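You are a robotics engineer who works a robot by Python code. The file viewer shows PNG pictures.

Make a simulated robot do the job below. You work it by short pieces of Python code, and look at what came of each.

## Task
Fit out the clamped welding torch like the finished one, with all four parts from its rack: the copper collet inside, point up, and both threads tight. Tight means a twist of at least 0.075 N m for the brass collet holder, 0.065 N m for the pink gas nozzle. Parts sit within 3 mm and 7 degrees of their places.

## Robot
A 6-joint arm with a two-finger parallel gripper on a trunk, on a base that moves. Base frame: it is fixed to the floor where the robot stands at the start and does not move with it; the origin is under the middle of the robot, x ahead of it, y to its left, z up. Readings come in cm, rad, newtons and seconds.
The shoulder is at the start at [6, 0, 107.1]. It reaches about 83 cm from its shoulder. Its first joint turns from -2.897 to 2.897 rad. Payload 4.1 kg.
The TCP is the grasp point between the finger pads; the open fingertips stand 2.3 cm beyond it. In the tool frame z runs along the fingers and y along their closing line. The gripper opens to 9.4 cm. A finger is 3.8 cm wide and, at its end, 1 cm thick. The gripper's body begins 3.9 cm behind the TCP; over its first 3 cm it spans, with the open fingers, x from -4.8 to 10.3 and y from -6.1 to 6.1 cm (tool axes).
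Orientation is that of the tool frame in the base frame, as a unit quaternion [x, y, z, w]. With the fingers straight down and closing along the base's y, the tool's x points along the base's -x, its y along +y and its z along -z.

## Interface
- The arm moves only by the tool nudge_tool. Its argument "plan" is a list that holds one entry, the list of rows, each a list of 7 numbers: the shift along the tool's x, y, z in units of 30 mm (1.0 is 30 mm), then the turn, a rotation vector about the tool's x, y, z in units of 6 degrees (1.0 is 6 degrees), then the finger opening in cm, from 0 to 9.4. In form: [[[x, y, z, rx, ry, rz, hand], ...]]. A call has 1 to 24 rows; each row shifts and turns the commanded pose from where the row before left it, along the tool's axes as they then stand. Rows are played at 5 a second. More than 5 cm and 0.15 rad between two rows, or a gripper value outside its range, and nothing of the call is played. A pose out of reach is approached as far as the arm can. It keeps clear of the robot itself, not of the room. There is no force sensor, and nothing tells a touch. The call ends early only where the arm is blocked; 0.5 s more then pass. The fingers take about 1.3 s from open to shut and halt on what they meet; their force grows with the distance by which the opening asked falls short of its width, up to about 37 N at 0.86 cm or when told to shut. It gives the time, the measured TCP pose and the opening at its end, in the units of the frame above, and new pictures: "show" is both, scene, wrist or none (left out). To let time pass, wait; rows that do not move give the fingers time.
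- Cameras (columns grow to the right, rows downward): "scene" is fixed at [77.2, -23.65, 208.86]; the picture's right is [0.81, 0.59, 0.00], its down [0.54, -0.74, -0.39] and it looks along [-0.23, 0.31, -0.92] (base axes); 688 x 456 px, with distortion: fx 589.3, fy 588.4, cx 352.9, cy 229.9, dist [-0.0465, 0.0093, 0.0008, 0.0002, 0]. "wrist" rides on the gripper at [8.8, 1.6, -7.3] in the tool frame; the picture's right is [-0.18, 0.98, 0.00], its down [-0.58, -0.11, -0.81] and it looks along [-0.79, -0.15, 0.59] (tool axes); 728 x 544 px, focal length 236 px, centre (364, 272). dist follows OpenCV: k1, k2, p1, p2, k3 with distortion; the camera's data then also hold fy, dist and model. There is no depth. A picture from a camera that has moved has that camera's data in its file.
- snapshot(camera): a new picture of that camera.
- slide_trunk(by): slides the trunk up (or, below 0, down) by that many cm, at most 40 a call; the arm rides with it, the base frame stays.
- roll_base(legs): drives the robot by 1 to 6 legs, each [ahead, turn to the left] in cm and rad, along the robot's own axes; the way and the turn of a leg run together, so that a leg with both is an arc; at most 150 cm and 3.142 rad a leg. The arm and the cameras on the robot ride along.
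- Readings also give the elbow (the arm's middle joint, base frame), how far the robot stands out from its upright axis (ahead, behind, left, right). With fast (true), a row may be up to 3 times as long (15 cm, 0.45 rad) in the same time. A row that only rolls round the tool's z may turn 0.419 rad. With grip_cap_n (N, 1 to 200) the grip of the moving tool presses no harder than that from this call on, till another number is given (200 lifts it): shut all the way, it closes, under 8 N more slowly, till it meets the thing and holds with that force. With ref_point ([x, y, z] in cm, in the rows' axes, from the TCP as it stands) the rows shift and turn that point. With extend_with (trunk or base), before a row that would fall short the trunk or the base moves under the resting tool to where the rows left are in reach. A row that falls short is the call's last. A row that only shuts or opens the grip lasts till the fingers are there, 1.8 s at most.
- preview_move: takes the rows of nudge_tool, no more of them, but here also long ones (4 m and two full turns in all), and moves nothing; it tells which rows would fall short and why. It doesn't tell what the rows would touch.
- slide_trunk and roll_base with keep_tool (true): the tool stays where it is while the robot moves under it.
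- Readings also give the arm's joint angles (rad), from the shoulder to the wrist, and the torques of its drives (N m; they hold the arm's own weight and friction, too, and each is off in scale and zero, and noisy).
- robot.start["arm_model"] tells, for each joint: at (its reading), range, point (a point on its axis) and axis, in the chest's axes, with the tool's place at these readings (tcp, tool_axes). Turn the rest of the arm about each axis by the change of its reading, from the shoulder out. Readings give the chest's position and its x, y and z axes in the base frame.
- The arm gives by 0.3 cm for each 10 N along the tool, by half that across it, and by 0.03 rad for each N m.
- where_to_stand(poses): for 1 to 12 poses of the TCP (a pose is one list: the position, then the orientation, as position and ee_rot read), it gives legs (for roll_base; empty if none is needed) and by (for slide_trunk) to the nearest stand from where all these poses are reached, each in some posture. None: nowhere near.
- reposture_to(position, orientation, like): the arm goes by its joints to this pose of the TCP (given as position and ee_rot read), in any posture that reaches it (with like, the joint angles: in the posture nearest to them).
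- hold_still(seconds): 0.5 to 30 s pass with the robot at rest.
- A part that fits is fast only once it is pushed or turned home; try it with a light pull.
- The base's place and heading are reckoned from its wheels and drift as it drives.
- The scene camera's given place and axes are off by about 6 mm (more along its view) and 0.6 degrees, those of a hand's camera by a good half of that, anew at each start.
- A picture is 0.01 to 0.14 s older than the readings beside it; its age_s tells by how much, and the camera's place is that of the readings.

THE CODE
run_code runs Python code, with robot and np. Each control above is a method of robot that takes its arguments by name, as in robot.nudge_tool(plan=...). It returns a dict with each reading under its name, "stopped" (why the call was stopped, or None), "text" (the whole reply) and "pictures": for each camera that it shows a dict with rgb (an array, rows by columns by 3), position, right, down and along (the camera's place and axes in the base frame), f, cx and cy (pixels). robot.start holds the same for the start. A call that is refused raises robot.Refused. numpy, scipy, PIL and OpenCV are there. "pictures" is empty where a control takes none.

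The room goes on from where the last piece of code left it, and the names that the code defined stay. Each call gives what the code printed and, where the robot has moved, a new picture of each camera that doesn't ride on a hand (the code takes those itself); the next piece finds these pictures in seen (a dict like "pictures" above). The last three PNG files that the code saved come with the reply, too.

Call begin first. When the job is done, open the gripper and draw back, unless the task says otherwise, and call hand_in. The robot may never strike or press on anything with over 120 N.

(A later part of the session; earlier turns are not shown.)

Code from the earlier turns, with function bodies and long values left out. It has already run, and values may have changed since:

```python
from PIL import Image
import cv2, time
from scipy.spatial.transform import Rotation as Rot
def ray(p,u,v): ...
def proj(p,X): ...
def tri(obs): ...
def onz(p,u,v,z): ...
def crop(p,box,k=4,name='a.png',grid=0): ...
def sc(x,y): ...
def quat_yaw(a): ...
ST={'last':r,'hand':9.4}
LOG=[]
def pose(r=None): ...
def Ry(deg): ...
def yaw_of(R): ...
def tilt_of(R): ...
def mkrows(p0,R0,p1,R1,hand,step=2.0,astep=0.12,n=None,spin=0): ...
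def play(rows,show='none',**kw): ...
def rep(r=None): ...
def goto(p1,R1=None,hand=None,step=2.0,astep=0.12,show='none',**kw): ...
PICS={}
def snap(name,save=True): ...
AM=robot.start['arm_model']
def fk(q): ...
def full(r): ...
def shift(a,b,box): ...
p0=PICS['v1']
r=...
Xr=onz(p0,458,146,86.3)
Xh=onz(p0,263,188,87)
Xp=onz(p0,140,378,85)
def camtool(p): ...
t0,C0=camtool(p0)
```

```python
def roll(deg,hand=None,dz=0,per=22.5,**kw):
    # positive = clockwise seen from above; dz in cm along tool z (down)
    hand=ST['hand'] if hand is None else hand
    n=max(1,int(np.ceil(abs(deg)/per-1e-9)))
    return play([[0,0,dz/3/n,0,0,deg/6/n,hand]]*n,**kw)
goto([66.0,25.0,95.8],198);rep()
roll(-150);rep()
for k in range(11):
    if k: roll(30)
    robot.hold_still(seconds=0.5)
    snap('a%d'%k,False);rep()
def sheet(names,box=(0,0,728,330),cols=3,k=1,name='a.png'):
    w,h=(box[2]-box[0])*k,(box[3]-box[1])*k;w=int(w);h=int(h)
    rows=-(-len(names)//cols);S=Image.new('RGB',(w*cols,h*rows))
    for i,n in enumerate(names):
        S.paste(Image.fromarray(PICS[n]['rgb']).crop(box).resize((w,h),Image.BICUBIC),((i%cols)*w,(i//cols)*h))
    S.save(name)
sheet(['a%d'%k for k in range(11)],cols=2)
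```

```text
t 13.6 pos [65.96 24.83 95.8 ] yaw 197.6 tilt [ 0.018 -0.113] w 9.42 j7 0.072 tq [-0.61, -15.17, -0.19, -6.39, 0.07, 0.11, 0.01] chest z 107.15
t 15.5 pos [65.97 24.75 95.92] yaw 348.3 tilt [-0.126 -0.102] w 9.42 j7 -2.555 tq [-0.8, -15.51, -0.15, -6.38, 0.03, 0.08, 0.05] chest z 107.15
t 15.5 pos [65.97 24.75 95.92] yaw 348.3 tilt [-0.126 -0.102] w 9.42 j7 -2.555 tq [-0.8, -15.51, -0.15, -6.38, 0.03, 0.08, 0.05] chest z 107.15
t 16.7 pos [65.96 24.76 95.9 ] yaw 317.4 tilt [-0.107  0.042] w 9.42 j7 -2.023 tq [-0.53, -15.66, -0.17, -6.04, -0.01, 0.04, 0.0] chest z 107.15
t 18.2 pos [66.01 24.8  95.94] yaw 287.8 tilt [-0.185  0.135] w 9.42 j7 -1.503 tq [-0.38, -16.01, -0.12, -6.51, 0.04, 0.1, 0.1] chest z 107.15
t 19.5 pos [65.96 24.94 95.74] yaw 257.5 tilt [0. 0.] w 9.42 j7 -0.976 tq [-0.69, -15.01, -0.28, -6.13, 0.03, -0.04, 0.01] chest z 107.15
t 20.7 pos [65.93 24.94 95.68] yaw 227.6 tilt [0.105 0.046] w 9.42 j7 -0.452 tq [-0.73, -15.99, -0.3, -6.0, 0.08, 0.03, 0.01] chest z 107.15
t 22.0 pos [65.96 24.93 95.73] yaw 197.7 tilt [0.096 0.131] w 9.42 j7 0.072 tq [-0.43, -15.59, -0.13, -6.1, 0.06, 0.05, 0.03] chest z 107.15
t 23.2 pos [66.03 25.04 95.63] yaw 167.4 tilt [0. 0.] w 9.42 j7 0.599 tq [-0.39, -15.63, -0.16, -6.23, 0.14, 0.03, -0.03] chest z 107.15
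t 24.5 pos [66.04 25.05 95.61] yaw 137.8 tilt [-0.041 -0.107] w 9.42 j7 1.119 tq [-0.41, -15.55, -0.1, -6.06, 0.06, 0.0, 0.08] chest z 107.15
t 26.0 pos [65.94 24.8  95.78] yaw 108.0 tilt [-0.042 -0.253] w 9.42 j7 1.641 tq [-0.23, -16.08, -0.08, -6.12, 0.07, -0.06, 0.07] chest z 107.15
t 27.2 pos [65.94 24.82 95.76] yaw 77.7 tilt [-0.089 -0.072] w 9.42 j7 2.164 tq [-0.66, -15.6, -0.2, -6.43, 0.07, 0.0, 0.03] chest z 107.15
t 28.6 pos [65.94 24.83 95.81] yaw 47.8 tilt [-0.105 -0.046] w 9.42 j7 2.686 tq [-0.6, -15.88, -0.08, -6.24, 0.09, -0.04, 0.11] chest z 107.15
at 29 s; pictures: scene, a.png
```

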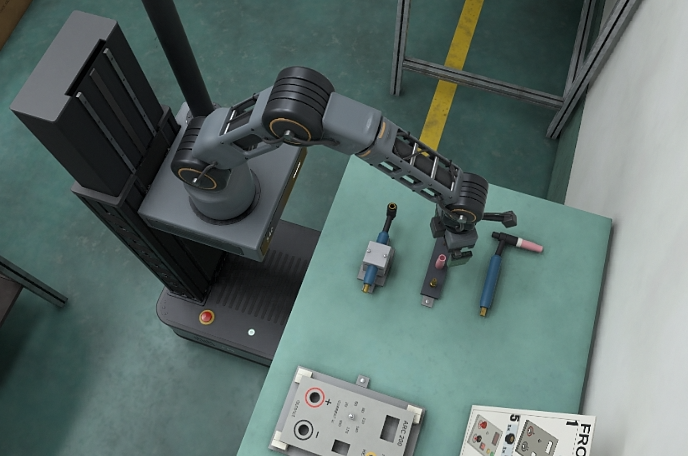

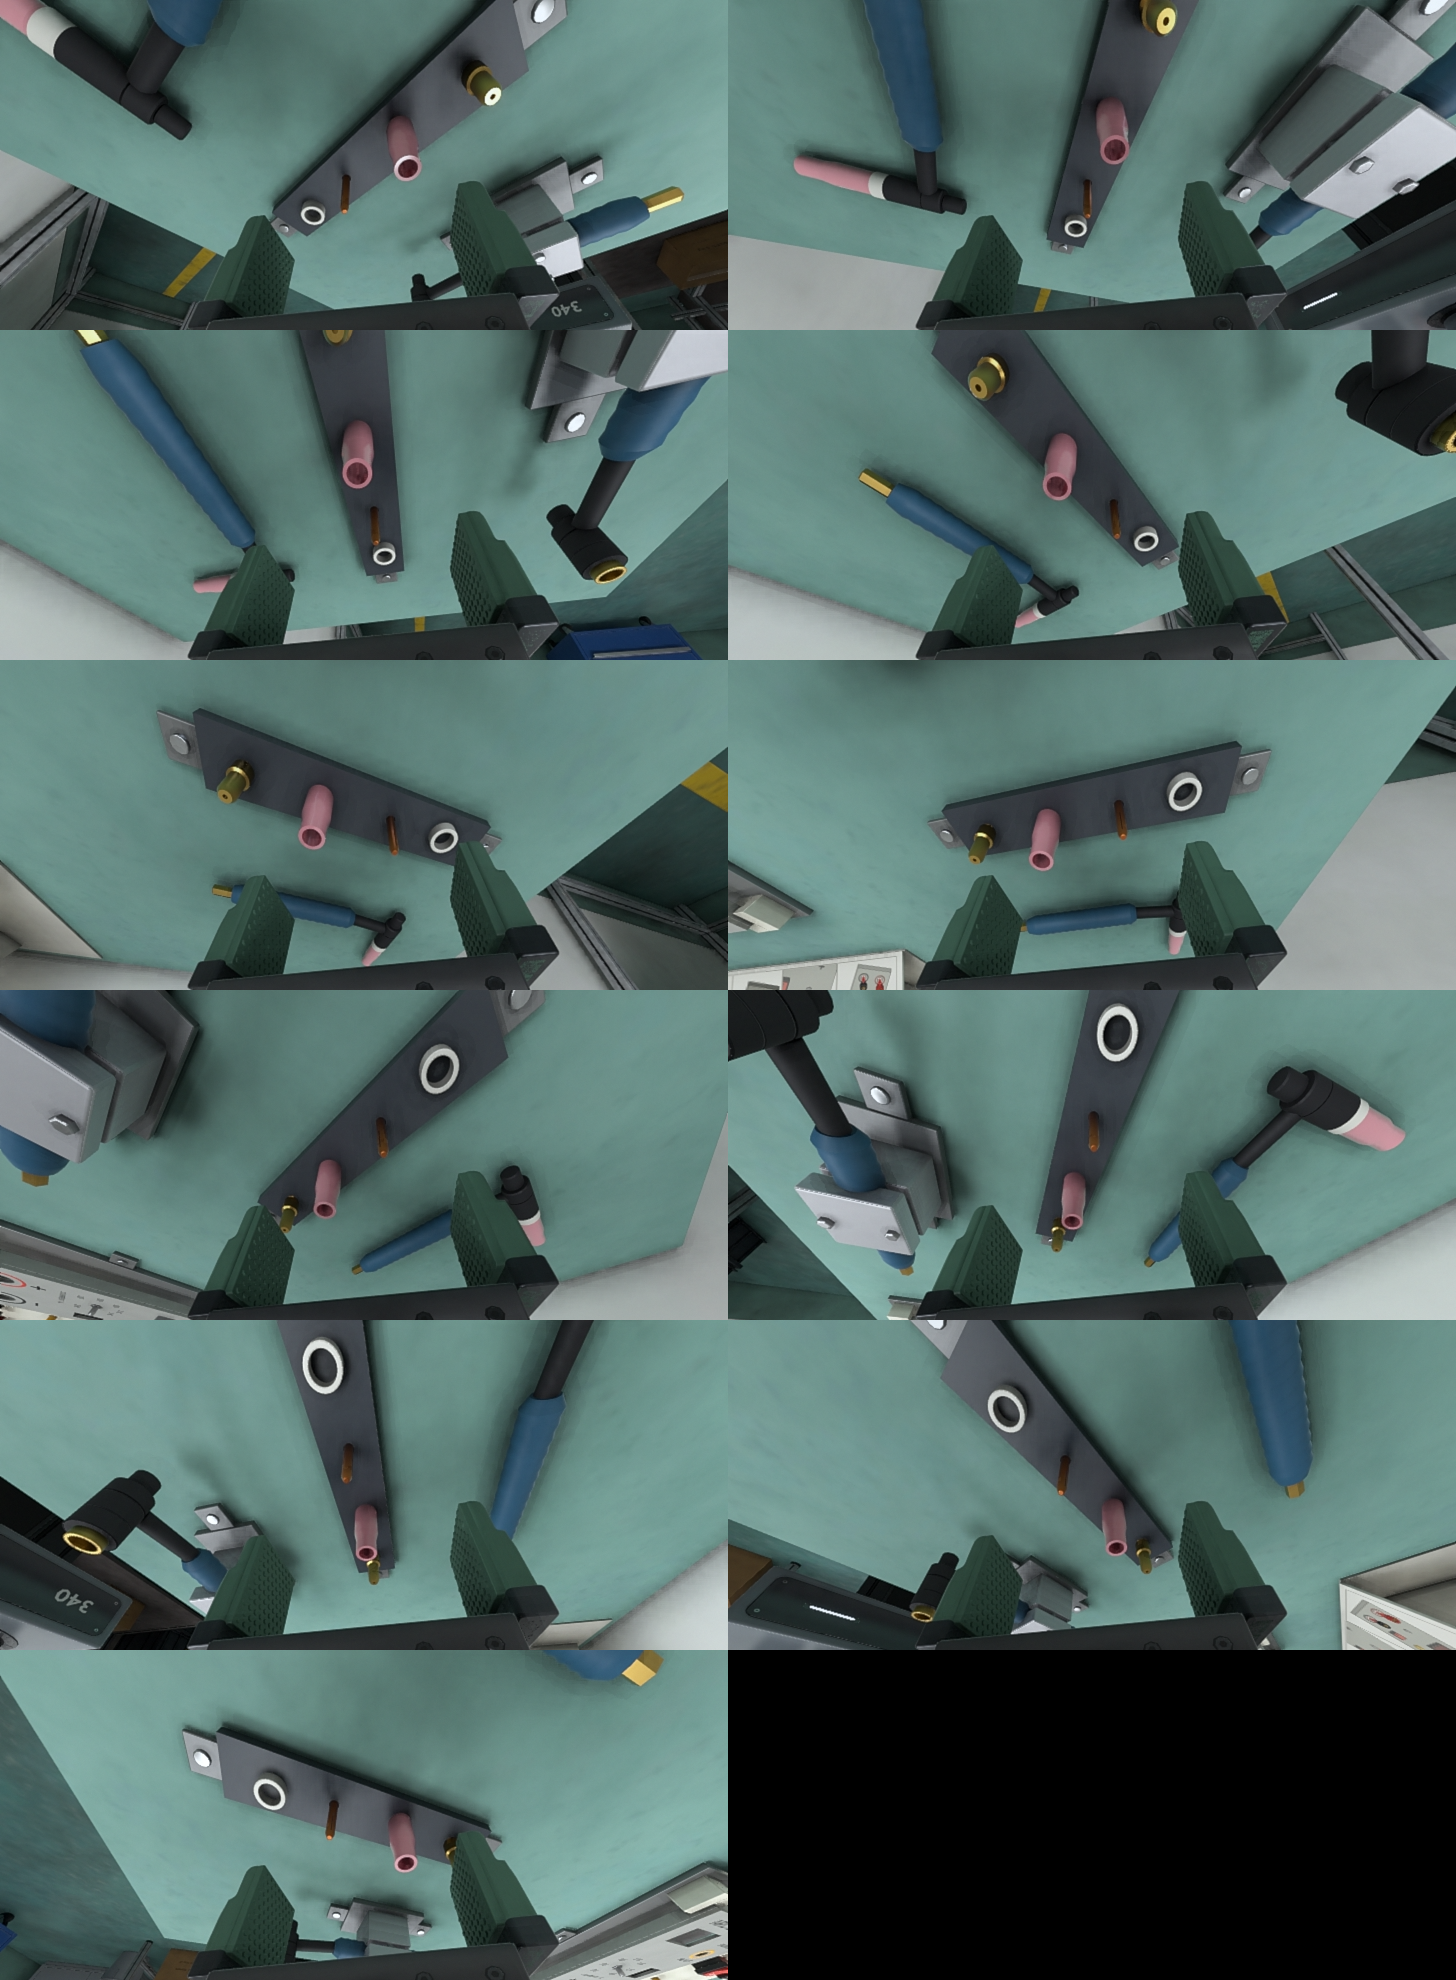

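```python
P=PICS
F={}
F['ring']=tri([(P['a0'],313,214),(P['a4'],443,178),(P['a5'],457,133),(P['a8'],322,45),(P['a10'],269,144)])
F['noz']=tri([(P['a0'],407,167),(P['a4'],312,176),(P['a5'],314,199),(P['a8'],367,233),(P['a10'],406,213)])
F['hol']=tri([(P['a0'],492,96),(P['a4'],226,136),(P['a5'],247,199)])
F['col']=tri([(P['a0'],345,210),(P['a4'],394,191),(P['a5'],395,176),(P['a10'],329,186)])
F['sA']=tri([(P['a0'],285,229),(P['a5'],523,116),(P['a10'],202,108)])
F['sB']=tri([(P['a0'],542,9),(P['a4'],179,84),(P['a5'],219,176)])
F['head']=tri([(P['a2'],610,243),(P['a8'],84,222),(P['a9'],194,295)])
for k,v in F.items(): print(k,v)
F={k:v[0] for k,v in F.items()}
def ortho(p,c,half=1.5,res=0.02,e1=(1,0,0),e2=(0,-1,0)):
    n=int(2*half/res);g=(np.arange(n)-(n-1)/2)*res
    U,V=np.meshgrid(g,g);X=np.array(c)+U.reshape(-1,1)*np.array(e1)+V.reshape(-1,1)*np.array(e2)
    uv=proj(p,X).reshape(n,n,2).astype(np.float32)
    return cv2.remap(p['rgb'],uv[...,0],uv[...,1],cv2.INTER_CUBIC)
rows=[]
for f in F:
    rows.append(np.hstack([ortho(P['a%d'%k],F[f]) for k in range(11)]))
Image.fromarray(np.vstack(rows)).save('a.png')
```

```text
ring (array([63.22 , 30.707, 86.902]), array([0.103, 0.104, 0.093, 0.098, 0.166]))
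noz (array([66.588, 21.979, 90.8  ]), array([0.127, 0.011, 0.048, 0.125, 0.108]))
hol (array([67.95 , 17.42 , 89.727]), array([0.069, 0.023, 0.088]))
col (array([64.83 , 26.771, 90.034]), array([0.054, 0.032, 0.071, 0.142]))
sA (array([62.125, 34.895, 85.885]), array([0.038, 0.054, 0.083]))
sB (array([69.102, 13.959, 85.88 ]), array([0.169, 0.065, 0.115]))
head (array([51.963, 24.054, 94.078]), array([0.071, 0.077, 0.022]))
at 29 s; pictures: a.png
```

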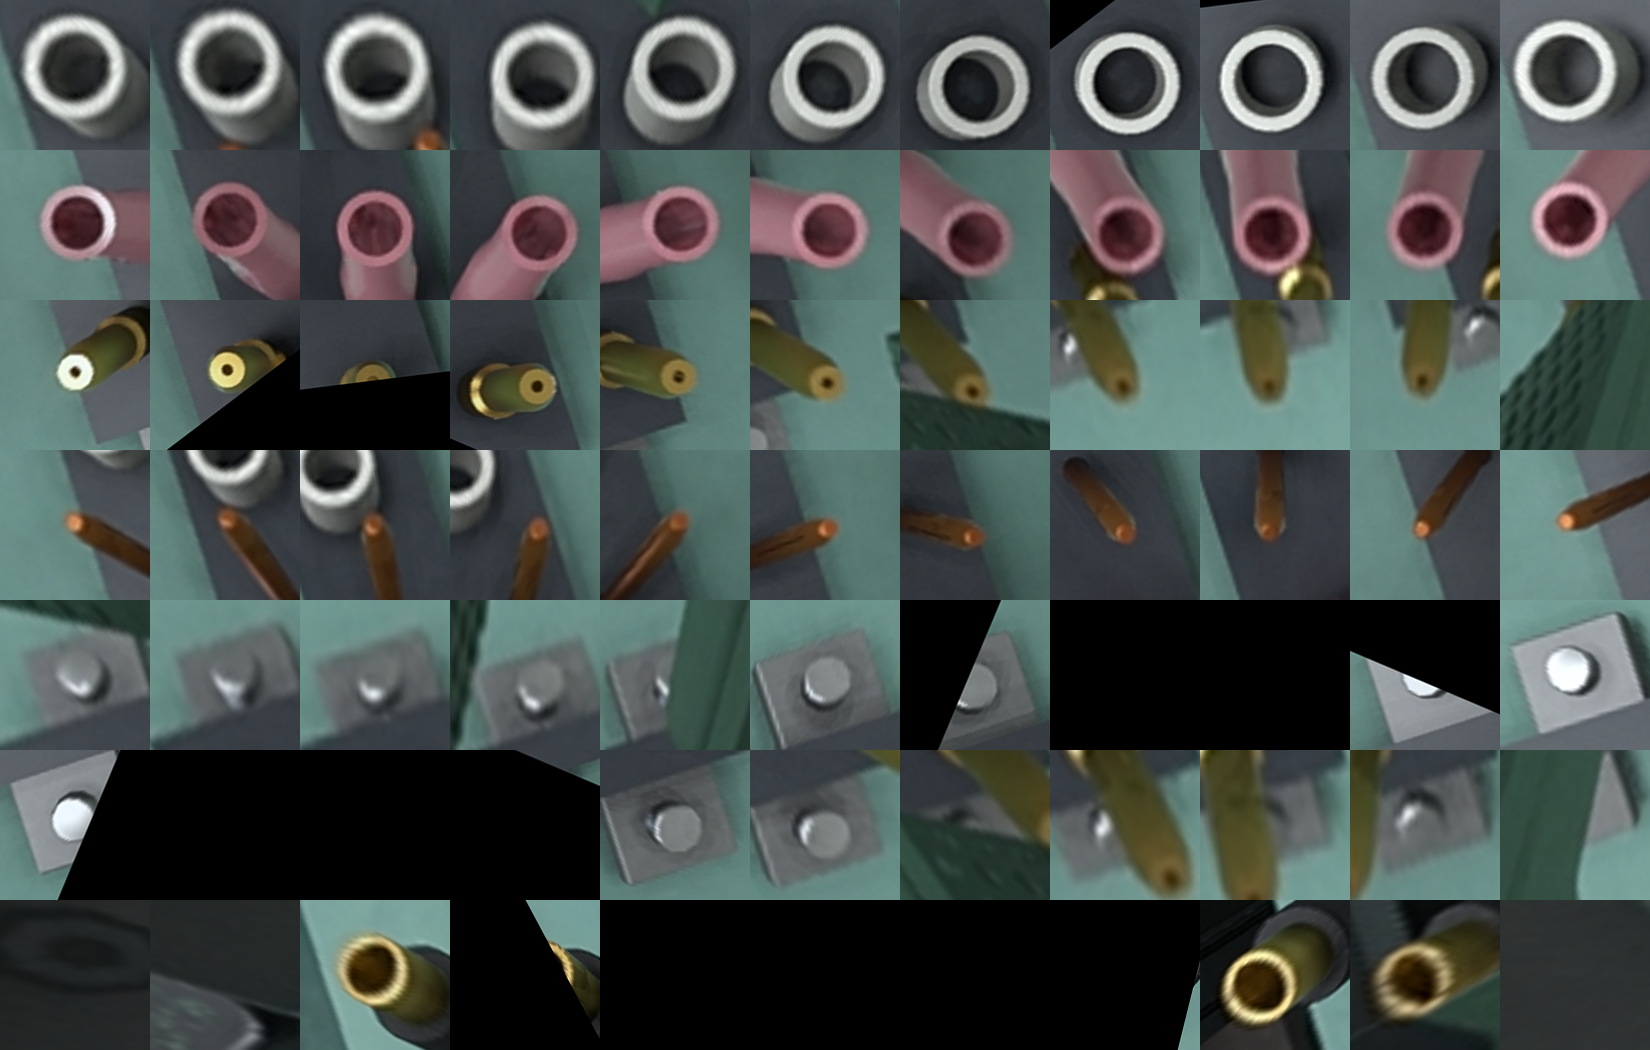

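```python
goto([66,25,101]);goto([52.0,24.05,101],48);goto([52.0,24.05,97.8],48);rep()
for k in range(11):
    if k: roll(-30)
    robot.hold_still(seconds=0.5)
    snap('b%d'%k,False);rep()
sheet(['b%d'%k for k in range(11)],cols=2)
Image.fromarray(np.hstack([ortho(P['b%d'%k],F['head']) for k in range(11)])).save('b.png')
```

```text
t 32.9 pos [51.94 24.17 97.84] yaw 48.2 tilt [0. 0.] w 9.42 j7 2.801 tq [-0.26, -10.4, -0.23, -5.29, 0.09, -0.15, 0.01] chest z 107.15
t 32.9 pos [51.94 24.17 97.84] yaw 48.2 tilt [0. 0.] w 9.42 j7 2.801 tq [-0.26, -10.4, -0.23, -5.29, 0.09, -0.15, 0.01] chest z 107.15
t 34.1 pos [51.94 23.94 97.75] yaw 78.1 tilt [0. 0.] w 9.42 j7 2.278 tq [-1.14, -9.97, -0.07, -5.84, 0.08, 0.0, -0.01] chest z 107.15
t 35.4 pos [51.93 23.99 97.74] yaw 108.2 tilt [0.067 0.093] w 9.42 j7 1.752 tq [-0.28, -10.61, -0.28, -6.01, 0.1, -0.03, 0.06] chest z 107.15
t 36.8 pos [51.97 23.93 97.8 ] yaw 138.2 tilt [0.041 0.107] w 9.42 j7 1.227 tq [-0.28, -10.51, -0.28, -5.57, 0.06, 0.09, 0.02] chest z 107.15
t 38.0 pos [51.87 24.11 97.73] yaw 168.1 tilt [0.126 0.102] w 9.42 j7 0.705 tq [-0.37, -10.49, -0.2, -5.6, 0.08, 0.01, 0.08] chest z 107.15
t 39.4 pos [51.75 24.08 97.68] yaw 197.9 tilt [0.095 0.131] w 9.42 j7 0.185 tq [-0.61, -9.94, -0.23, -5.71, 0.03, 0.02, -0.01] chest z 107.15
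t 40.6 pos [51.92 23.96 97.72] yaw 227.9 tilt [-0.047  0.105] w 9.42 j7 -0.342 tq [-0.07, -10.12, -0.46, -5.6, 0.07, 0.02, 0.05] chest z 107.15
t 41.8 pos [51.91 23.98 97.7 ] yaw 258.0 tilt [-0.072  0.089] w 9.42 j7 -0.867 tq [-0.53, -10.47, -0.11, -5.58, 0.0, -0.01, 0.07] chest z 107.15
t 43.4 pos [51.9  24.   97.67] yaw 288.1 tilt [-0.093  0.067] w 9.42 j7 -1.391 tq [-0.55, -10.9, -0.3, -5.81, 0.04, 0.06, 0.02] chest z 107.15
t 44.6 pos [51.78 24.06 97.69] yaw 317.9 tilt [-0.107  0.041] w 9.42 j7 -1.911 tq [-0.47, -10.76, -0.05, -5.43, 0.03, -0.04, 0.05] chest z 107.15
t 46.0 pos [51.91 24.   97.78] yaw 348.1 tilt [-0.126 -0.102] w 9.42 j7 -2.436 tq [-1.06, -10.89, -0.33, -5.34, 0.11, -0.04, 0.07] chest z 107.15
at 46 s; pictures: scene, a.png, b.png
```

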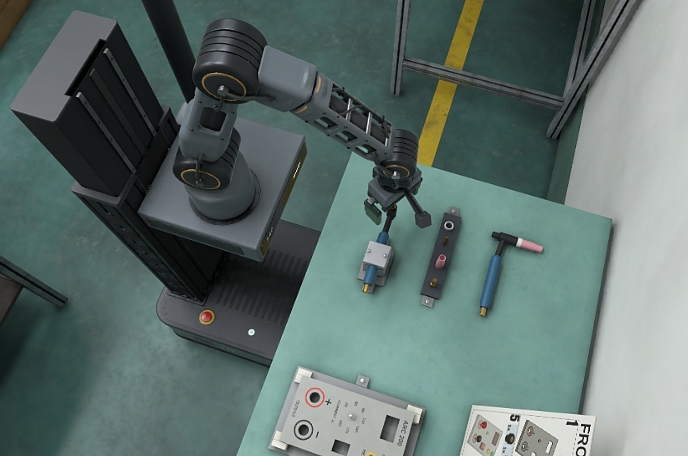

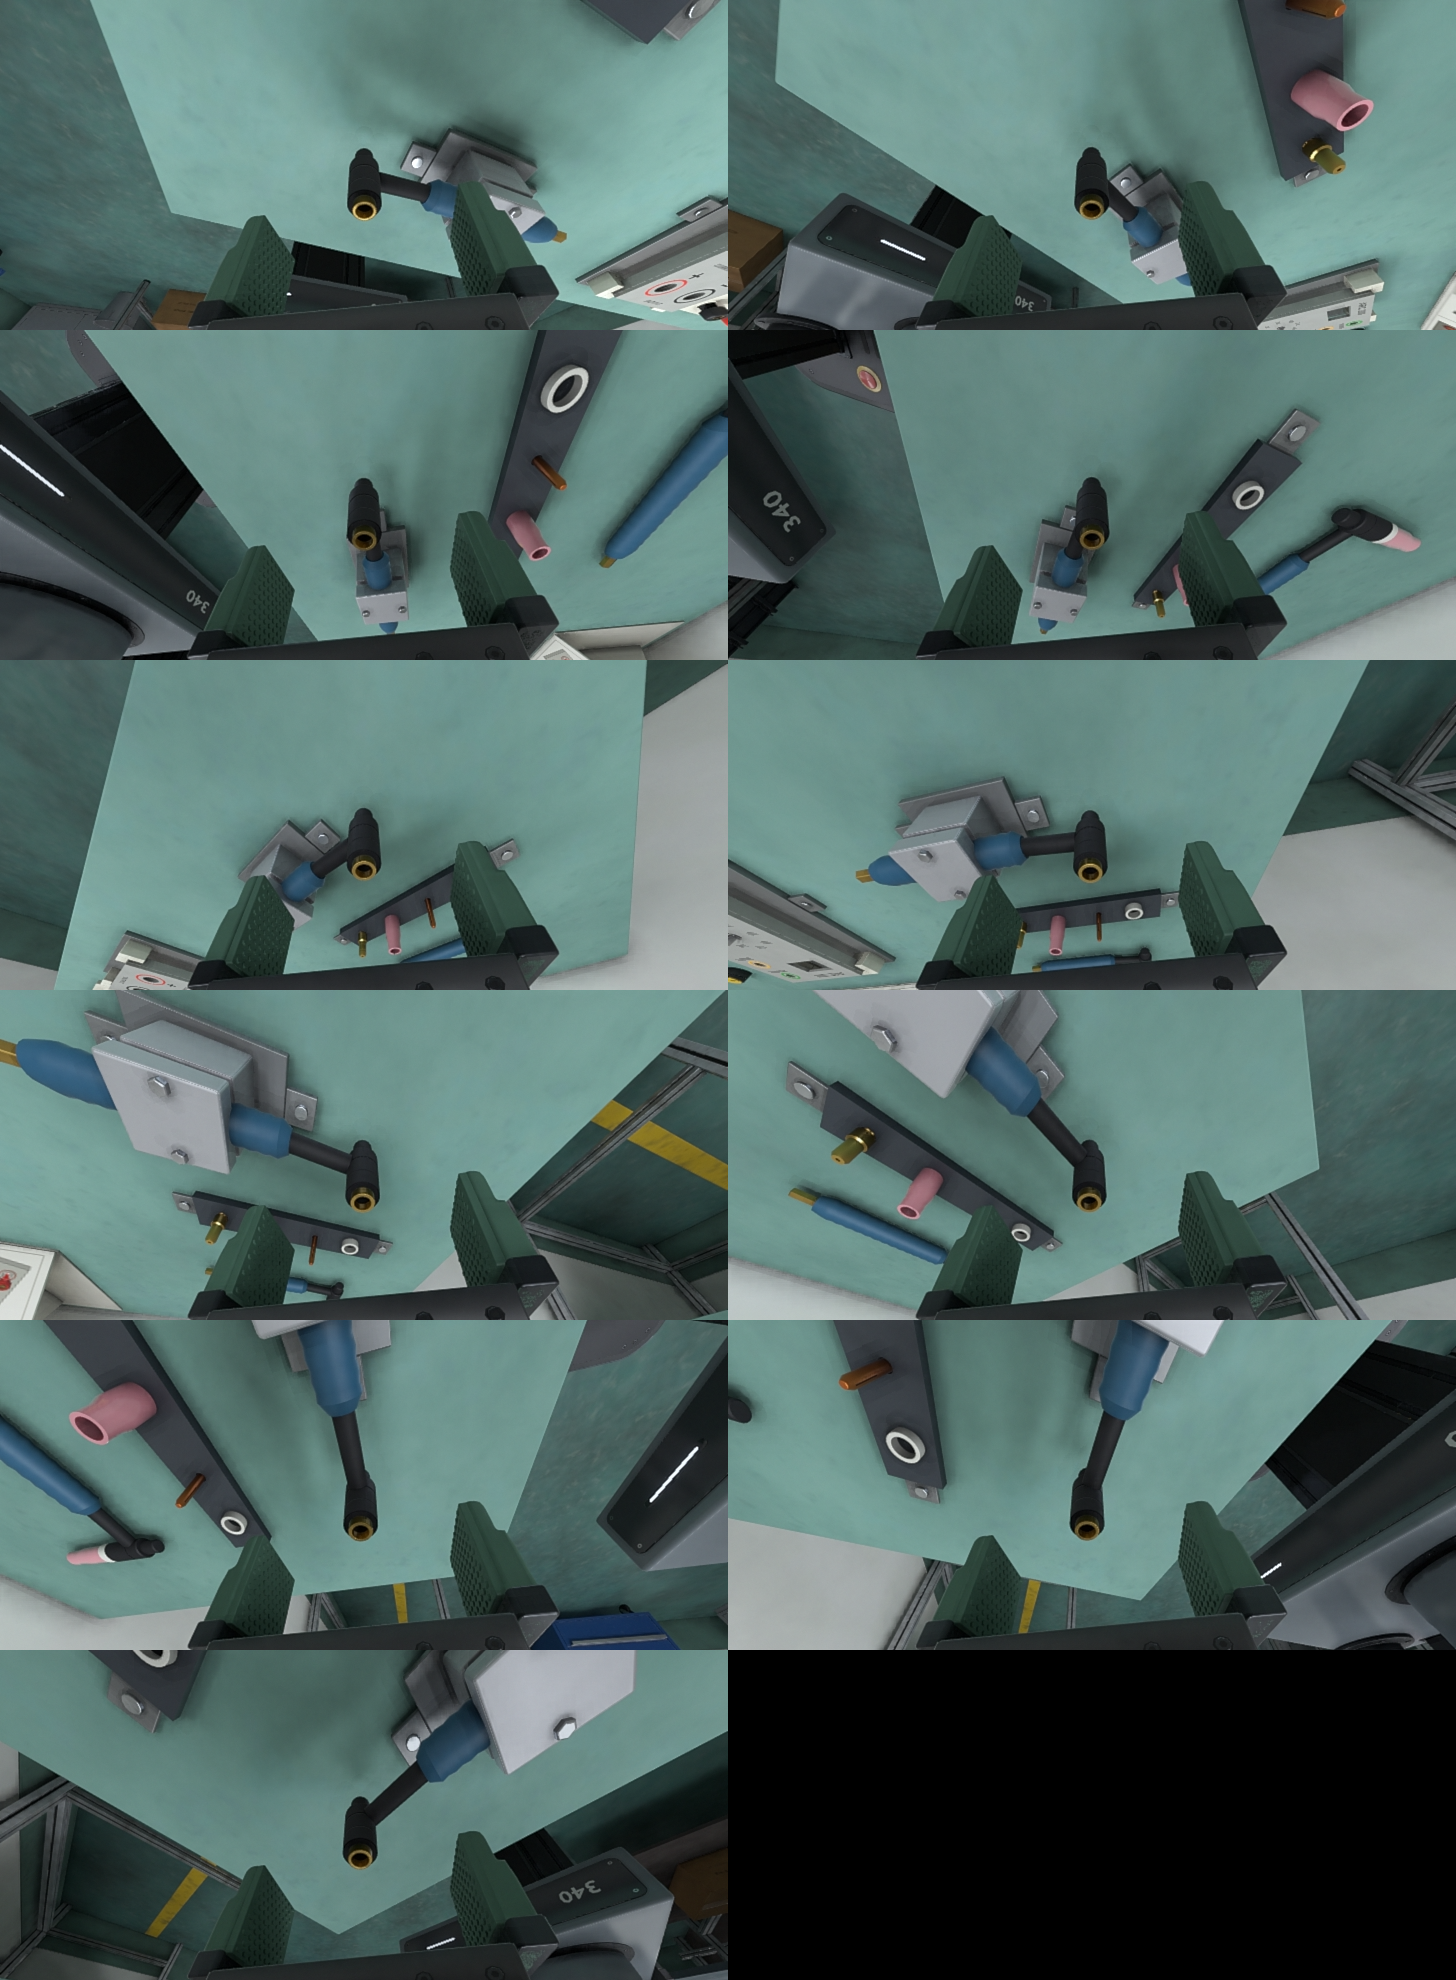

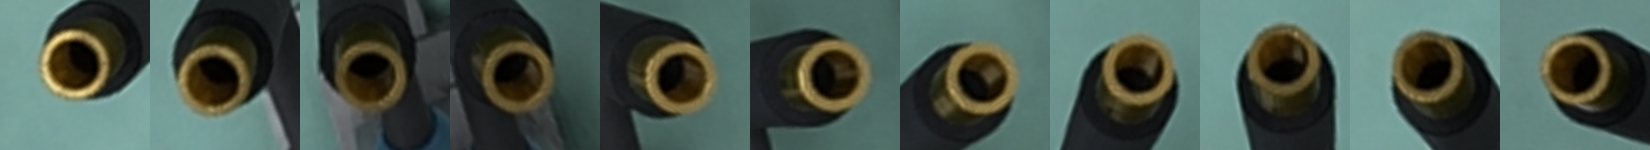

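```python
from scipy.ndimage import map_coordinates, gaussian_filter
from scipy.optimize import least_squares, minimize
def chan(rgb,kind):
    a=rgb.astype(np.float32)
    if kind=='gray': return a.mean(2)
    if kind=='red': return a[...,0]
    if kind=='r-b': return a[...,0]-a[...,2]
    if kind=='r-g': return a[...,0]-a[...,1]
SPEC={'ring':('gray',[(0.71,1),(1.02,-1)]),'noz':('gray',[(0.52,1)]),'hol':('red',[(0.13,1),(0.36,-1)]),'col':('red',[(0.15,-1)]),'head':('red',[(0.5,1),(0.71,-1)])}
def circfit(p,X,kind,edges,search=0.4,res=0.02,angs=None):
    half=max(e[0] for e in edges)+search+0.25
    I=gaussian_filter(chan(ortho(p,X,half,res),kind),1.0);n=I.shape[0];c0=(n-1)/2
    th=np.linspace(0,2*np.pi,48,endpoint=False) if angs is None else angs
    cs,sn=np.cos(th),np.sin(th)
    def score(cx,cy):
        s=0
        cx=np.atleast_1d(cx)[:,None];cy=np.atleast_1d(cy)[:,None]
        for r,sg in edges:
            a=map_coordinates(I,[c0+(cy+(r+.04)*sn)/res,c0+(cx+(r+.04)*cs)/res],order=1,mode='nearest')
            b=map_coordinates(I,[c0+(cy+(r-.04)*sn)/res,c0+(cx+(r-.04)*cs)/res],order=1,mode='nearest')
            g=sg*(a-b);s=s+(np.sign(g)*np.sqrt(np.abs(g)+1)-np.sign(g)).mean(1)
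        return s/len(edges)
    g=np.arange(-search,search+1e-6,0.02);U,V=np.meshgrid(g,g);s=score(U.ravel(),V.ravel());i=s.argmax()
    o=minimize(lambda x:-score(x[0],x[1])[0],[U.ravel()[i],V.ravel()[i]],method='Nelder-Mead',options={'xatol':1e-3,'initial_simplex':np.array([[0,0],[.02,0],[0,.02]])+[U.ravel()[i],V.ravel()[i]]})
    Xc=np.array(X)+[o.x[0],-o.x[1],0]
    return Xc,proj(p,Xc),-o.fun
OBS=[];tiles=[]
names=['a%d'%k for k in range(11)]+['b%d'%k for k in range(11)]
for f in SPEC:
    row=[]
    for n in names:
        p=P[n];uv=proj(p,F[f]);ok=(15<uv[0]<713 and 15<uv[1]<310 and (F[f]-p['position'])@p['along']>0)
        if ok:
            Xc,uv,s=circfit(p,F[f],*SPEC[f]);t=ortho(p,Xc,1.2,0.02).copy()
            for r_,_ in SPEC[f][1]: cv2.circle(t,(int(59.5*16),int(59.5*16)),int(r_/0.02*16),(0,255,255),1,cv2.LINE_AA,4)
            cv2.putText(t,'%s %.1f'%(n,s),(2,12),0,0.45,(255,255,0));OBS.append((n,f,uv,s));tiles.append(t)
while len(tiles)%13: tiles.append(tiles[0]*0)
Image.fromarray(np.vstack([np.hstack(tiles[i:i+13]) for i in range(0,len(tiles),13)])).save('a.png')
```

```text
at 46 s; pictures: a.png
```

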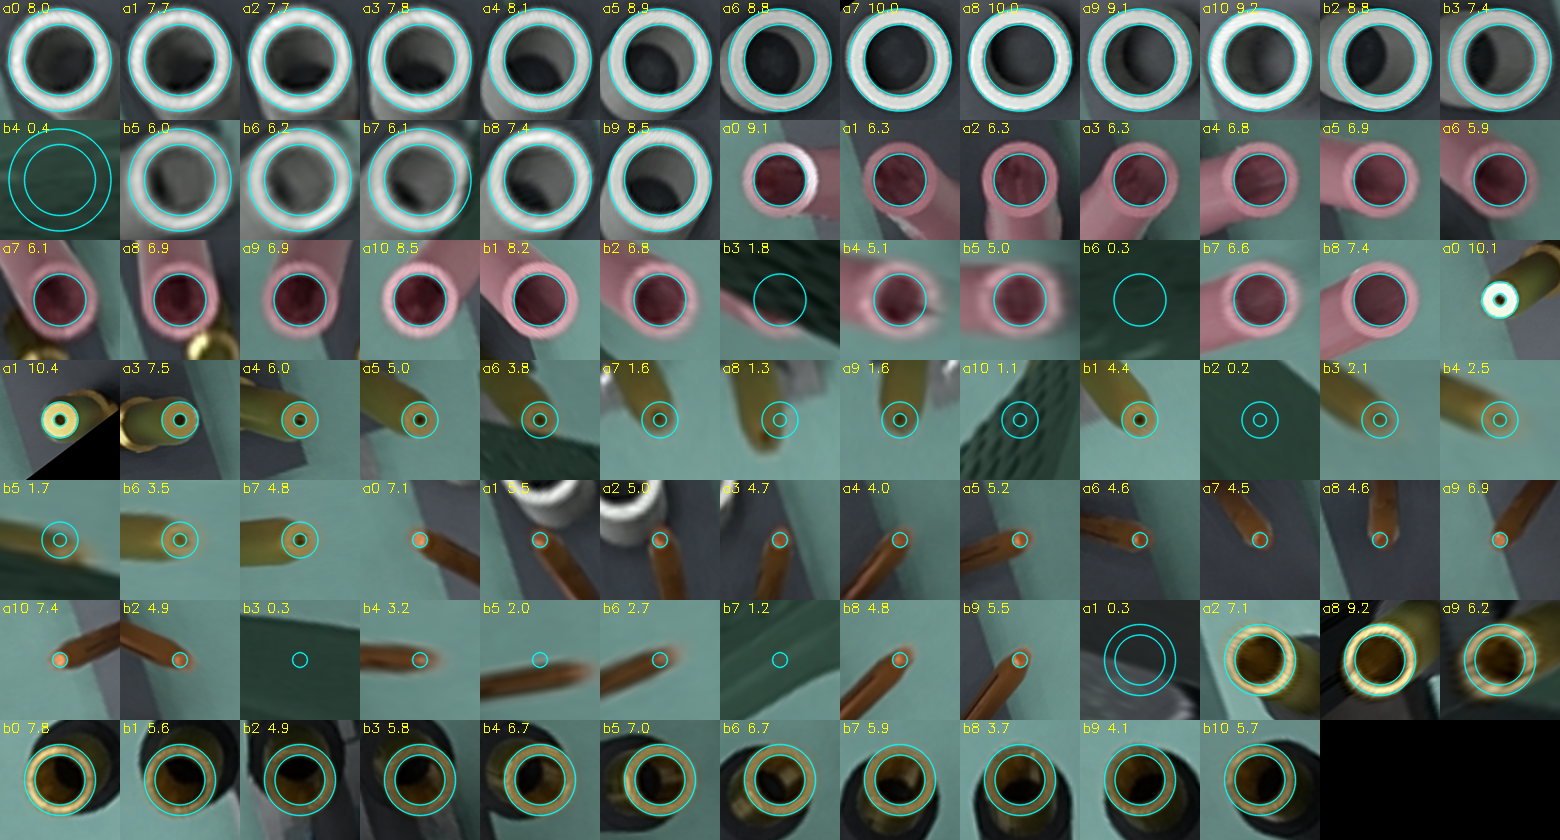

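```python
alln=list(P.keys())
tn=np.mean([camtool(P[n])[0] for n in alln],0);Cn=Rot.from_matrix([camtool(P[n])[1] for n in alln]).mean().as_matrix()
print('nominal',tn,np.std([camtool(P[n])[0] for n in alln],0));print(Cn)
def toolest(p):
    C=np.stack([p['right'],p['down'],p['along']],1)
    R2=C@Cn.T;R=Rot.from_matrix([p['R'],R2]).mean().as_matrix()
    return (p['tcp']+p['position']-R@tn)/2,R
def mkcam(p,pos,R,t,C):
    CC=R@C
    return dict(rgb=p['rgb'],position=pos+R@t,right=CC[:,0],down=CC[:,1],along=CC[:,2],f=p['f'],cx=p['cx'],cy=p['cy'],tcp=pos,R=R)
good=[o for o in OBS if o[3]>3.4]
fe=list(SPEC);TE={n:toolest(P[n]) for n in names}
def unpack(x):
    t=tn+x[0:3];C=Rot.from_rotvec(x[3:6]).as_matrix()@Cn
    FF={f:F[f]+x[9+3*i:12+3*i] for i,f in enumerate(fe)};o=9+3*len(fe);V={}
    for i,n in enumerate(names):
        d=x[o+6*i:o+6*i+6];c=mkcam(P[n],TE[n][0]+d[:3],Rot.from_rotvec(d[3:]).as_matrix()@TE[n][1],t,C)
        c['f']=c['f']+x[6];c['cx']+=x[7];c['cy']+=x[8];V[n]=c
    return t,C,FF,V
def res(x,sg=0.04):
    t,C,FF,V=unpack(x);r=[]
    for n,f,uv,s in good: r+=list((proj(V[n],FF[f])-uv)/(0.15 if f!='col' else 0.3))
    o=9+3*len(fe);d=x[o:].reshape(-1,6)
    r+=list((d[:,:3]/0.05).ravel())+list((d[:,3:]/0.0012).ravel())+list(x[:3]/0.3)+list(x[3:6]/0.006)+[x[6]/0.3,x[7]/0.5,x[8]/0.5]
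    for g in 'ab':
        Q=np.array([V[n]['tcp'] for n in names if n[0]==g]);r+=list(((Q-Q.mean(0))/sg).ravel())
    return np.array(r)
sol=least_squares(res,np.zeros(9+3*len(fe)+6*len(names)),x_scale='jac',loss='soft_l1')
t_,C_,FF,V=unpack(sol.x)
cov=np.linalg.inv(sol.jac.T@sol.jac);sd=np.sqrt(np.diag(cov))
print('dt',sol.x[:3],sd[:3],'drot',np.rad2deg(sol.x[3:6]),np.rad2deg(sd[3:6]),sol.x[6:9],sd[6:9])
for i,f in enumerate(fe): print(f,FF[f],sd[9+3*i:12+3*i])
e=np.array([proj(V[n],FF[f])-uv for n,f,uv,s in good]);print('rms px',e.std(0),np.abs(e).max())
for n in names: print(n,V[n]['tcp'],TE[n][0],tilt_of(V[n]['R']),'%.2f %.2f'%(yaw_of(V[n]['R']),yaw_of(TE[n][1])),P[n]['q'])
```

```text
nominal [ 8.761  1.609 -7.324] [0.115 0.096 0.101]
[[-0.185 -0.581 -0.792]
 [ 0.983 -0.109 -0.149]
 [ 0.    -0.806  0.591]]
dt [0.058 0.088 0.014] [0.027 0.024 0.3  ] drot [-0.328  0.208  0.081] [0.044 0.095 0.12 ] [-0.129 -0.422 -0.904] [0.272 0.26  0.434]
ring [63.273 30.699 86.888] [0.021 0.024 0.303]
noz [66.618 21.842 90.686] [0.021 0.025 0.302]
hol [67.942 17.195 89.582] [0.028 0.03  0.303]
col [64.803 26.7   89.922] [0.019 0.023 0.302]
head [52.002 24.097 94.075] [0.019 0.02  0.302]
rms px [0.119 0.097] 0.7269374599838443
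a0 [65.916 24.88  95.757] [65.9   24.808 95.785] [-0.132 -0.127] 347.96 348.11 [-0.063, 0.611, 0.0, 1.597, -0.002, 0.935, -2.555]
a1 [65.928 24.894 95.745] [65.922 24.905 95.779] [-0.156 -0.046] 317.72 317.62 [-0.063, 0.611, 0.0, 1.597, 0.002, 0.935, -2.023]
a2 [65.984 24.968 95.764] [65.912 24.854 95.898] [-0.156  0.101] 287.76 287.79 [-0.063, 0.613, 0.0, 1.595, 0.002, 0.935, -1.503]
a3 [65.97  24.858 95.75 ] [66.014 24.866 95.77 ] [0.009 0.017] 257.63 257.59 [-0.061, 0.611, 0.0, 1.599, 0.002, 0.932, -0.976]
a4 [65.912 24.956 95.735] [65.906 25.044 95.723] [0.032 0.028] 227.87 227.82 [-0.063, 0.611, 0.0, 1.599, 0.0, 0.93, -0.452]
a5 [65.969 24.873 95.719] [65.967 24.967 95.721] [0.095 0.048] 197.89 197.83 [-0.063, 0.611, 0.0, 1.599, 0.0, 0.93, 0.072]
a6 [65.947 24.931 95.698] [65.973 24.966 95.658] [ 0.035 -0.068] 167.71 167.58 [-0.065, 0.613, 0.0, 1.599, -0.002, 0.93, 0.599]
a7 [65.951 24.934 95.668] [66.034 25.002 95.641] [-0.027 -0.075] 137.90 137.88 [-0.065, 0.613, 0.0, 1.597, -0.002, 0.932, 1.119]
a8 [65.989 24.917 95.749] [65.988 24.878 95.821] [-0.002 -0.166] 107.80 107.89 [-0.063, 0.613, 0.0, 1.595, -0.002, 0.935, 1.641]
a9 [65.982 24.92  95.73 ] [66.014 24.873 95.768] [-0.046 -0.032] 77.75 77.70 [-0.063, 0.614, 0.0, 1.593, 0.0, 0.937, 2.164]
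a10 [65.972 24.932 95.779] [65.926 24.892 95.757] [-0.124  0.033] 47.75 47.77 [-0.063, 0.613, 0.0, 1.593, 0.002, 0.937, 2.686]
b0 [51.922 24.153 97.754] [51.967 24.206 97.762] [0.008 0.02 ] 48.22 48.22 [-0.183, 0.23, 0.0, 2.122, 0.0, 0.789, 2.801]
b1 [51.925 24.023 97.777] [51.921 24.006 97.856] [-0.002 -0.027] 77.92 77.98 [-0.182, 0.229, 0.0, 2.126, 0.0, 0.787, 2.278]
b2 [51.911 24.039 97.748] [51.936 24.034 97.726] [0.115 0.064] 108.04 108.09 [-0.183, 0.229, 0.0, 2.126, -0.002, 0.785, 1.752]
b3 [51.967 24.002 97.815] [51.921 24.002 97.785] [0.088 0.09 ] 138.09 138.11 [-0.18, 0.227, 0.0, 2.126, 0.0, 0.787, 1.227]
b4 [51.979 24.021 97.781] [51.959 24.108 97.75 ] [0.111 0.039] 167.93 167.96 [-0.182, 0.229, 0.0, 2.126, 0.0, 0.787, 0.705]
b5 [51.851 24.095 97.757] [51.814 24.128 97.724] [0.082 0.13 ] 198.02 197.97 [-0.183, 0.225, 0.0, 2.129, 0.002, 0.785, 0.185]
b6 [51.897 24.018 97.756] [51.879 23.957 97.736] [-0.008  0.133] 228.01 227.98 [-0.18, 0.227, 0.0, 2.128, 0.003, 0.785, -0.342]
b7 [51.887 24.026 97.738] [51.932 24.036 97.699] [-0.062  0.133] 257.82 257.85 [-0.18, 0.229, 0.0, 2.128, 0.003, 0.785, -0.867]
b8 [51.893 24.049 97.741] [51.903 24.058 97.75 ] [-0.164  0.09 ] 288.11 288.12 [-0.182, 0.23, 0.0, 2.126, 0.003, 0.787, -1.391]
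b9 [51.8   24.015 97.721] [51.785 23.988 97.741] [-0.151  0.006] 317.82 317.85 [-0.182, 0.229, 0.0, 2.129, 0.002, 0.787, -1.911]
b10 [51.846 24.025 97.763] [51.844 23.978 97.718] [-0.142 -0.172] 347.99 347.98 [-0.18, 0.229, 0.0, 2.128, -0.002, 0.789, -2.436]
at 46 s; pictures: none, as the robot has not moved
```

```python
HE=dict(t=t_,C=C_,df=sol.x[6],dcx=sol.x[7],dcy=sol.x[8]);F.update(FF)
def cal(p,pos=None,R=None):
    if pos is None: pos,R=toolest(p)
    c=mkcam(p,pos,R,HE['t'],HE['C']);c['f']+=HE['df'];c['cx']+=HE['dcx'];c['cy']+=HE['dcy'];return c
from PIL import ImageDraw
def side(c,X,z0,z1,half=1.5,res=0.0125,lab=True,circles=()):
    d=np.array(X)-c['position'];d[2]=0;d/=np.linalg.norm(d);e1=np.array([d[1],-d[0],0])
    u=np.arange(-half,half,res);z=np.arange(z1,z0,-res);U,Z=np.meshgrid(u,z)
    Pn=np.array([X[0],X[1],0])+U.reshape(-1,1)*e1+Z.reshape(-1,1)*np.array([0,0,1.])
    uv=proj(c,Pn).reshape(*U.shape,2).astype(np.float32)
    a=cv2.remap(c['rgb'],uv[...,0],uv[...,1],cv2.INTER_CUBIC)
    a=(255*(a/255.)**0.7).astype(np.uint8)
    im=Image.fromarray(a);dr=ImageDraw.Draw(im)
    for zz in np.arange(np.ceil(z0*2)/2,z1,0.5):
        y=(z1-zz)/res;dr.line([(0,y),(10,y)],fill=(255,255,0));dr.text((12,y-5),'%.1f'%zz,fill=(255,255,0))
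    for uu in np.arange(-1,1.01,0.5):
        x=(uu+half)/res;dr.line([(x,0),(x,12)],fill=(255,255,0))
    for r_,zc in circles:
        th=np.linspace(0,2*np.pi,60);pts=[]
        for t in th:
            Q=np.array([X[0]+r_*np.cos(t),X[1]+r_*np.sin(t),zc]);o=c['position'];w=Q-o;s=((np.array(X)-o)@d)/(w@d);H=o+s*w
            pts.append((((H-np.array(X))@e1+half)/res,(z1-H[2])/res))
        dr.line(pts,fill=(0,255,255))
    return np.array(im)
Image.fromarray(np.hstack([side(V[n],F[f],85,91.8) for n,f in [('a4','hol'),('a5','hol'),('b6','hol'),('b7','hol'),('b1','hol'),('b3','hol')]])).save('a.png')
Image.fromarray(np.hstack([side(V[n],F[f],85,91.8) for n,f in [('b8','col'),('b2','col'),('a10','col'),('b8','noz'),('b7','noz'),('a3','ring')]])).save('b.png')
Image.fromarray(np.hstack([side(V[n],F[f],88.5,95.3) for n,f in [('a2','head'),('a8','head'),('a9','head'),('a3','head'),('b5','head'),('b0','head')]])).save('c.png')
```

```text
at 46 s; pictures: a.png, b.png, c.png
```

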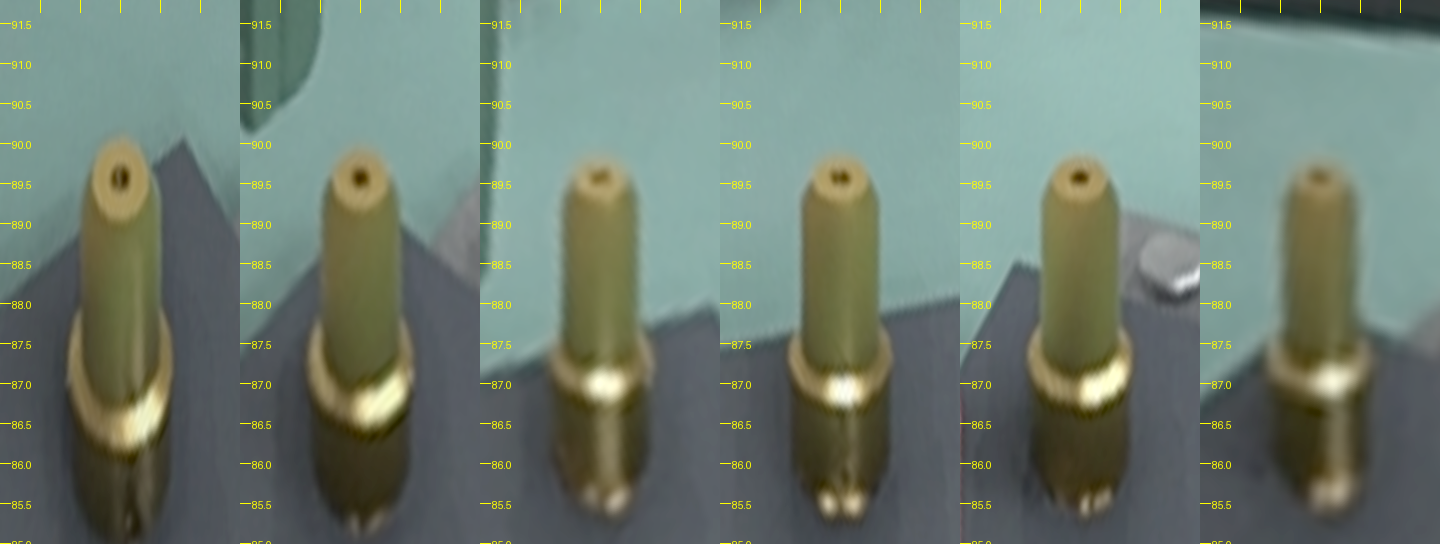

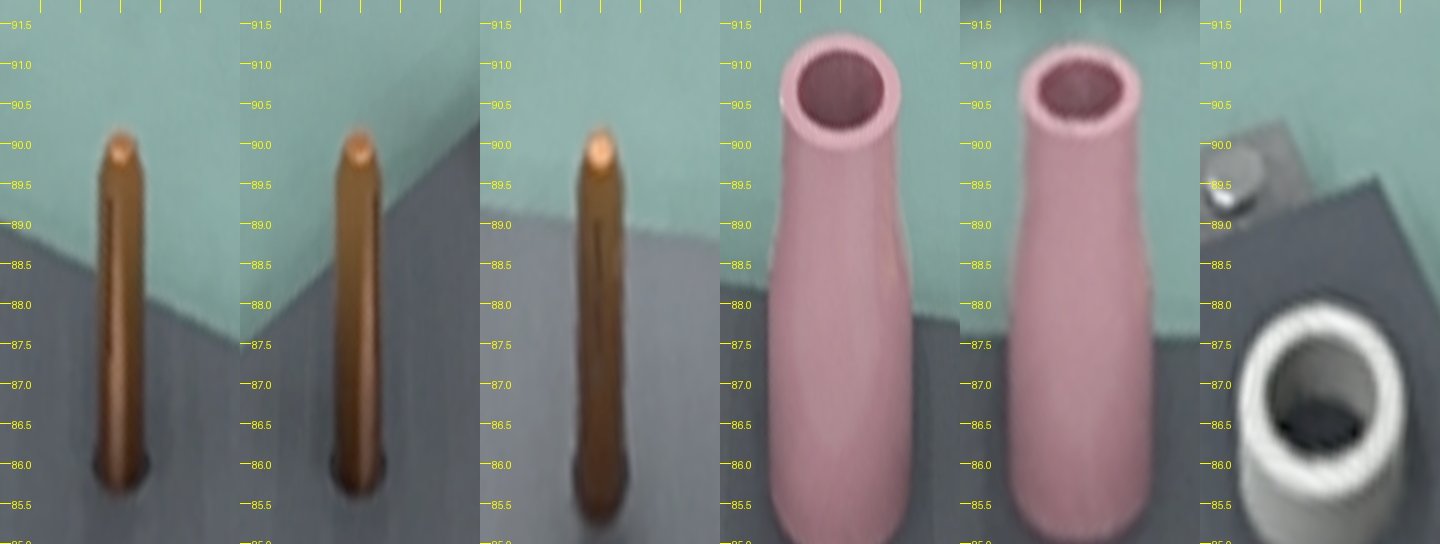

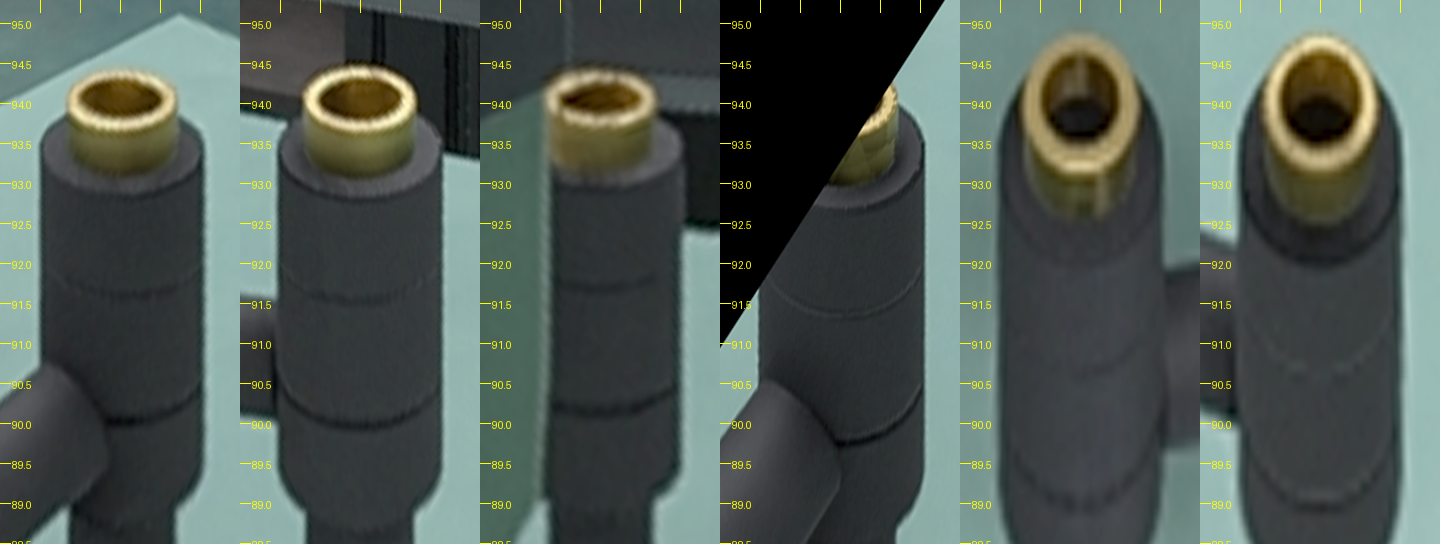

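```python
print('corner',tri([(V['b0'],171,213),(V['b9'],413,279),(V['b10'],339,283)]))
goto([54,26,101],348);goto([58,30,101],288);rep()
def grip(w,n=1,**kw): return play([[0,0,0,0,0,0,w]]*n,**kw)
for w in [9.4,5,2,0]:
    grip(w);robot.hold_still(seconds=0.5);snap('f%g'%w,False);rep()
ims=[np.array(crop(P['f%g'%w],(220,170,540,330),4,None,20)) for w in [9.4,5,2,0]]
Image.fromarray(np.vstack(ims[:2])).save('a.png');Image.fromarray(np.vstack(ims[2:])).save('b.png')
```

```text
corner (array([33.254, 35.812, 84.731]), array([0.072, 0.03 , 0.061]))
t 49.6 pos [ 58.18  29.91 100.94] yaw 288.0 tilt [ 0.051 -0.32 ] w 9.42 j7 -1.335 tq [-0.2, -13.5, -0.13, -6.1, 0.05, -0.06, 0.03] chest z 107.15
t 49.8 pos [ 58.15  29.89 100.93] yaw 288.1 tilt [ 0.051 -0.32 ] w 9.42 j7 -1.337 tq [-0.34, -13.62, -0.38, -5.85, 0.07, -0.05, 0.01] chest z 107.15
t 51.3 pos [ 58.15  29.89 100.93] yaw 288.2 tilt [ 0.119 -0.227] w 4.97 j7 -1.337 tq [-0.35, -13.35, -0.13, -6.15, 0.02, 0.03, 0.02] chest z 107.15
t 52.8 pos [ 58.18  29.83 100.83] yaw 288.2 tilt [ 0.119 -0.227] w 2.05 j7 -1.339 tq [-0.41, -13.5, -0.28, -6.3, 0.04, 0.04, 0.0] chest z 107.15
t 54.1 pos [ 58.17  29.84 100.87] yaw 288.2 tilt [ 0.119 -0.227] w 0.0 j7 -1.339 tq [-0.21, -13.46, -0.22, -6.05, 0.06, 0.02, 0.07] chest z 107.15
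at 55 s; pictures: scene, a.png, b.png
```

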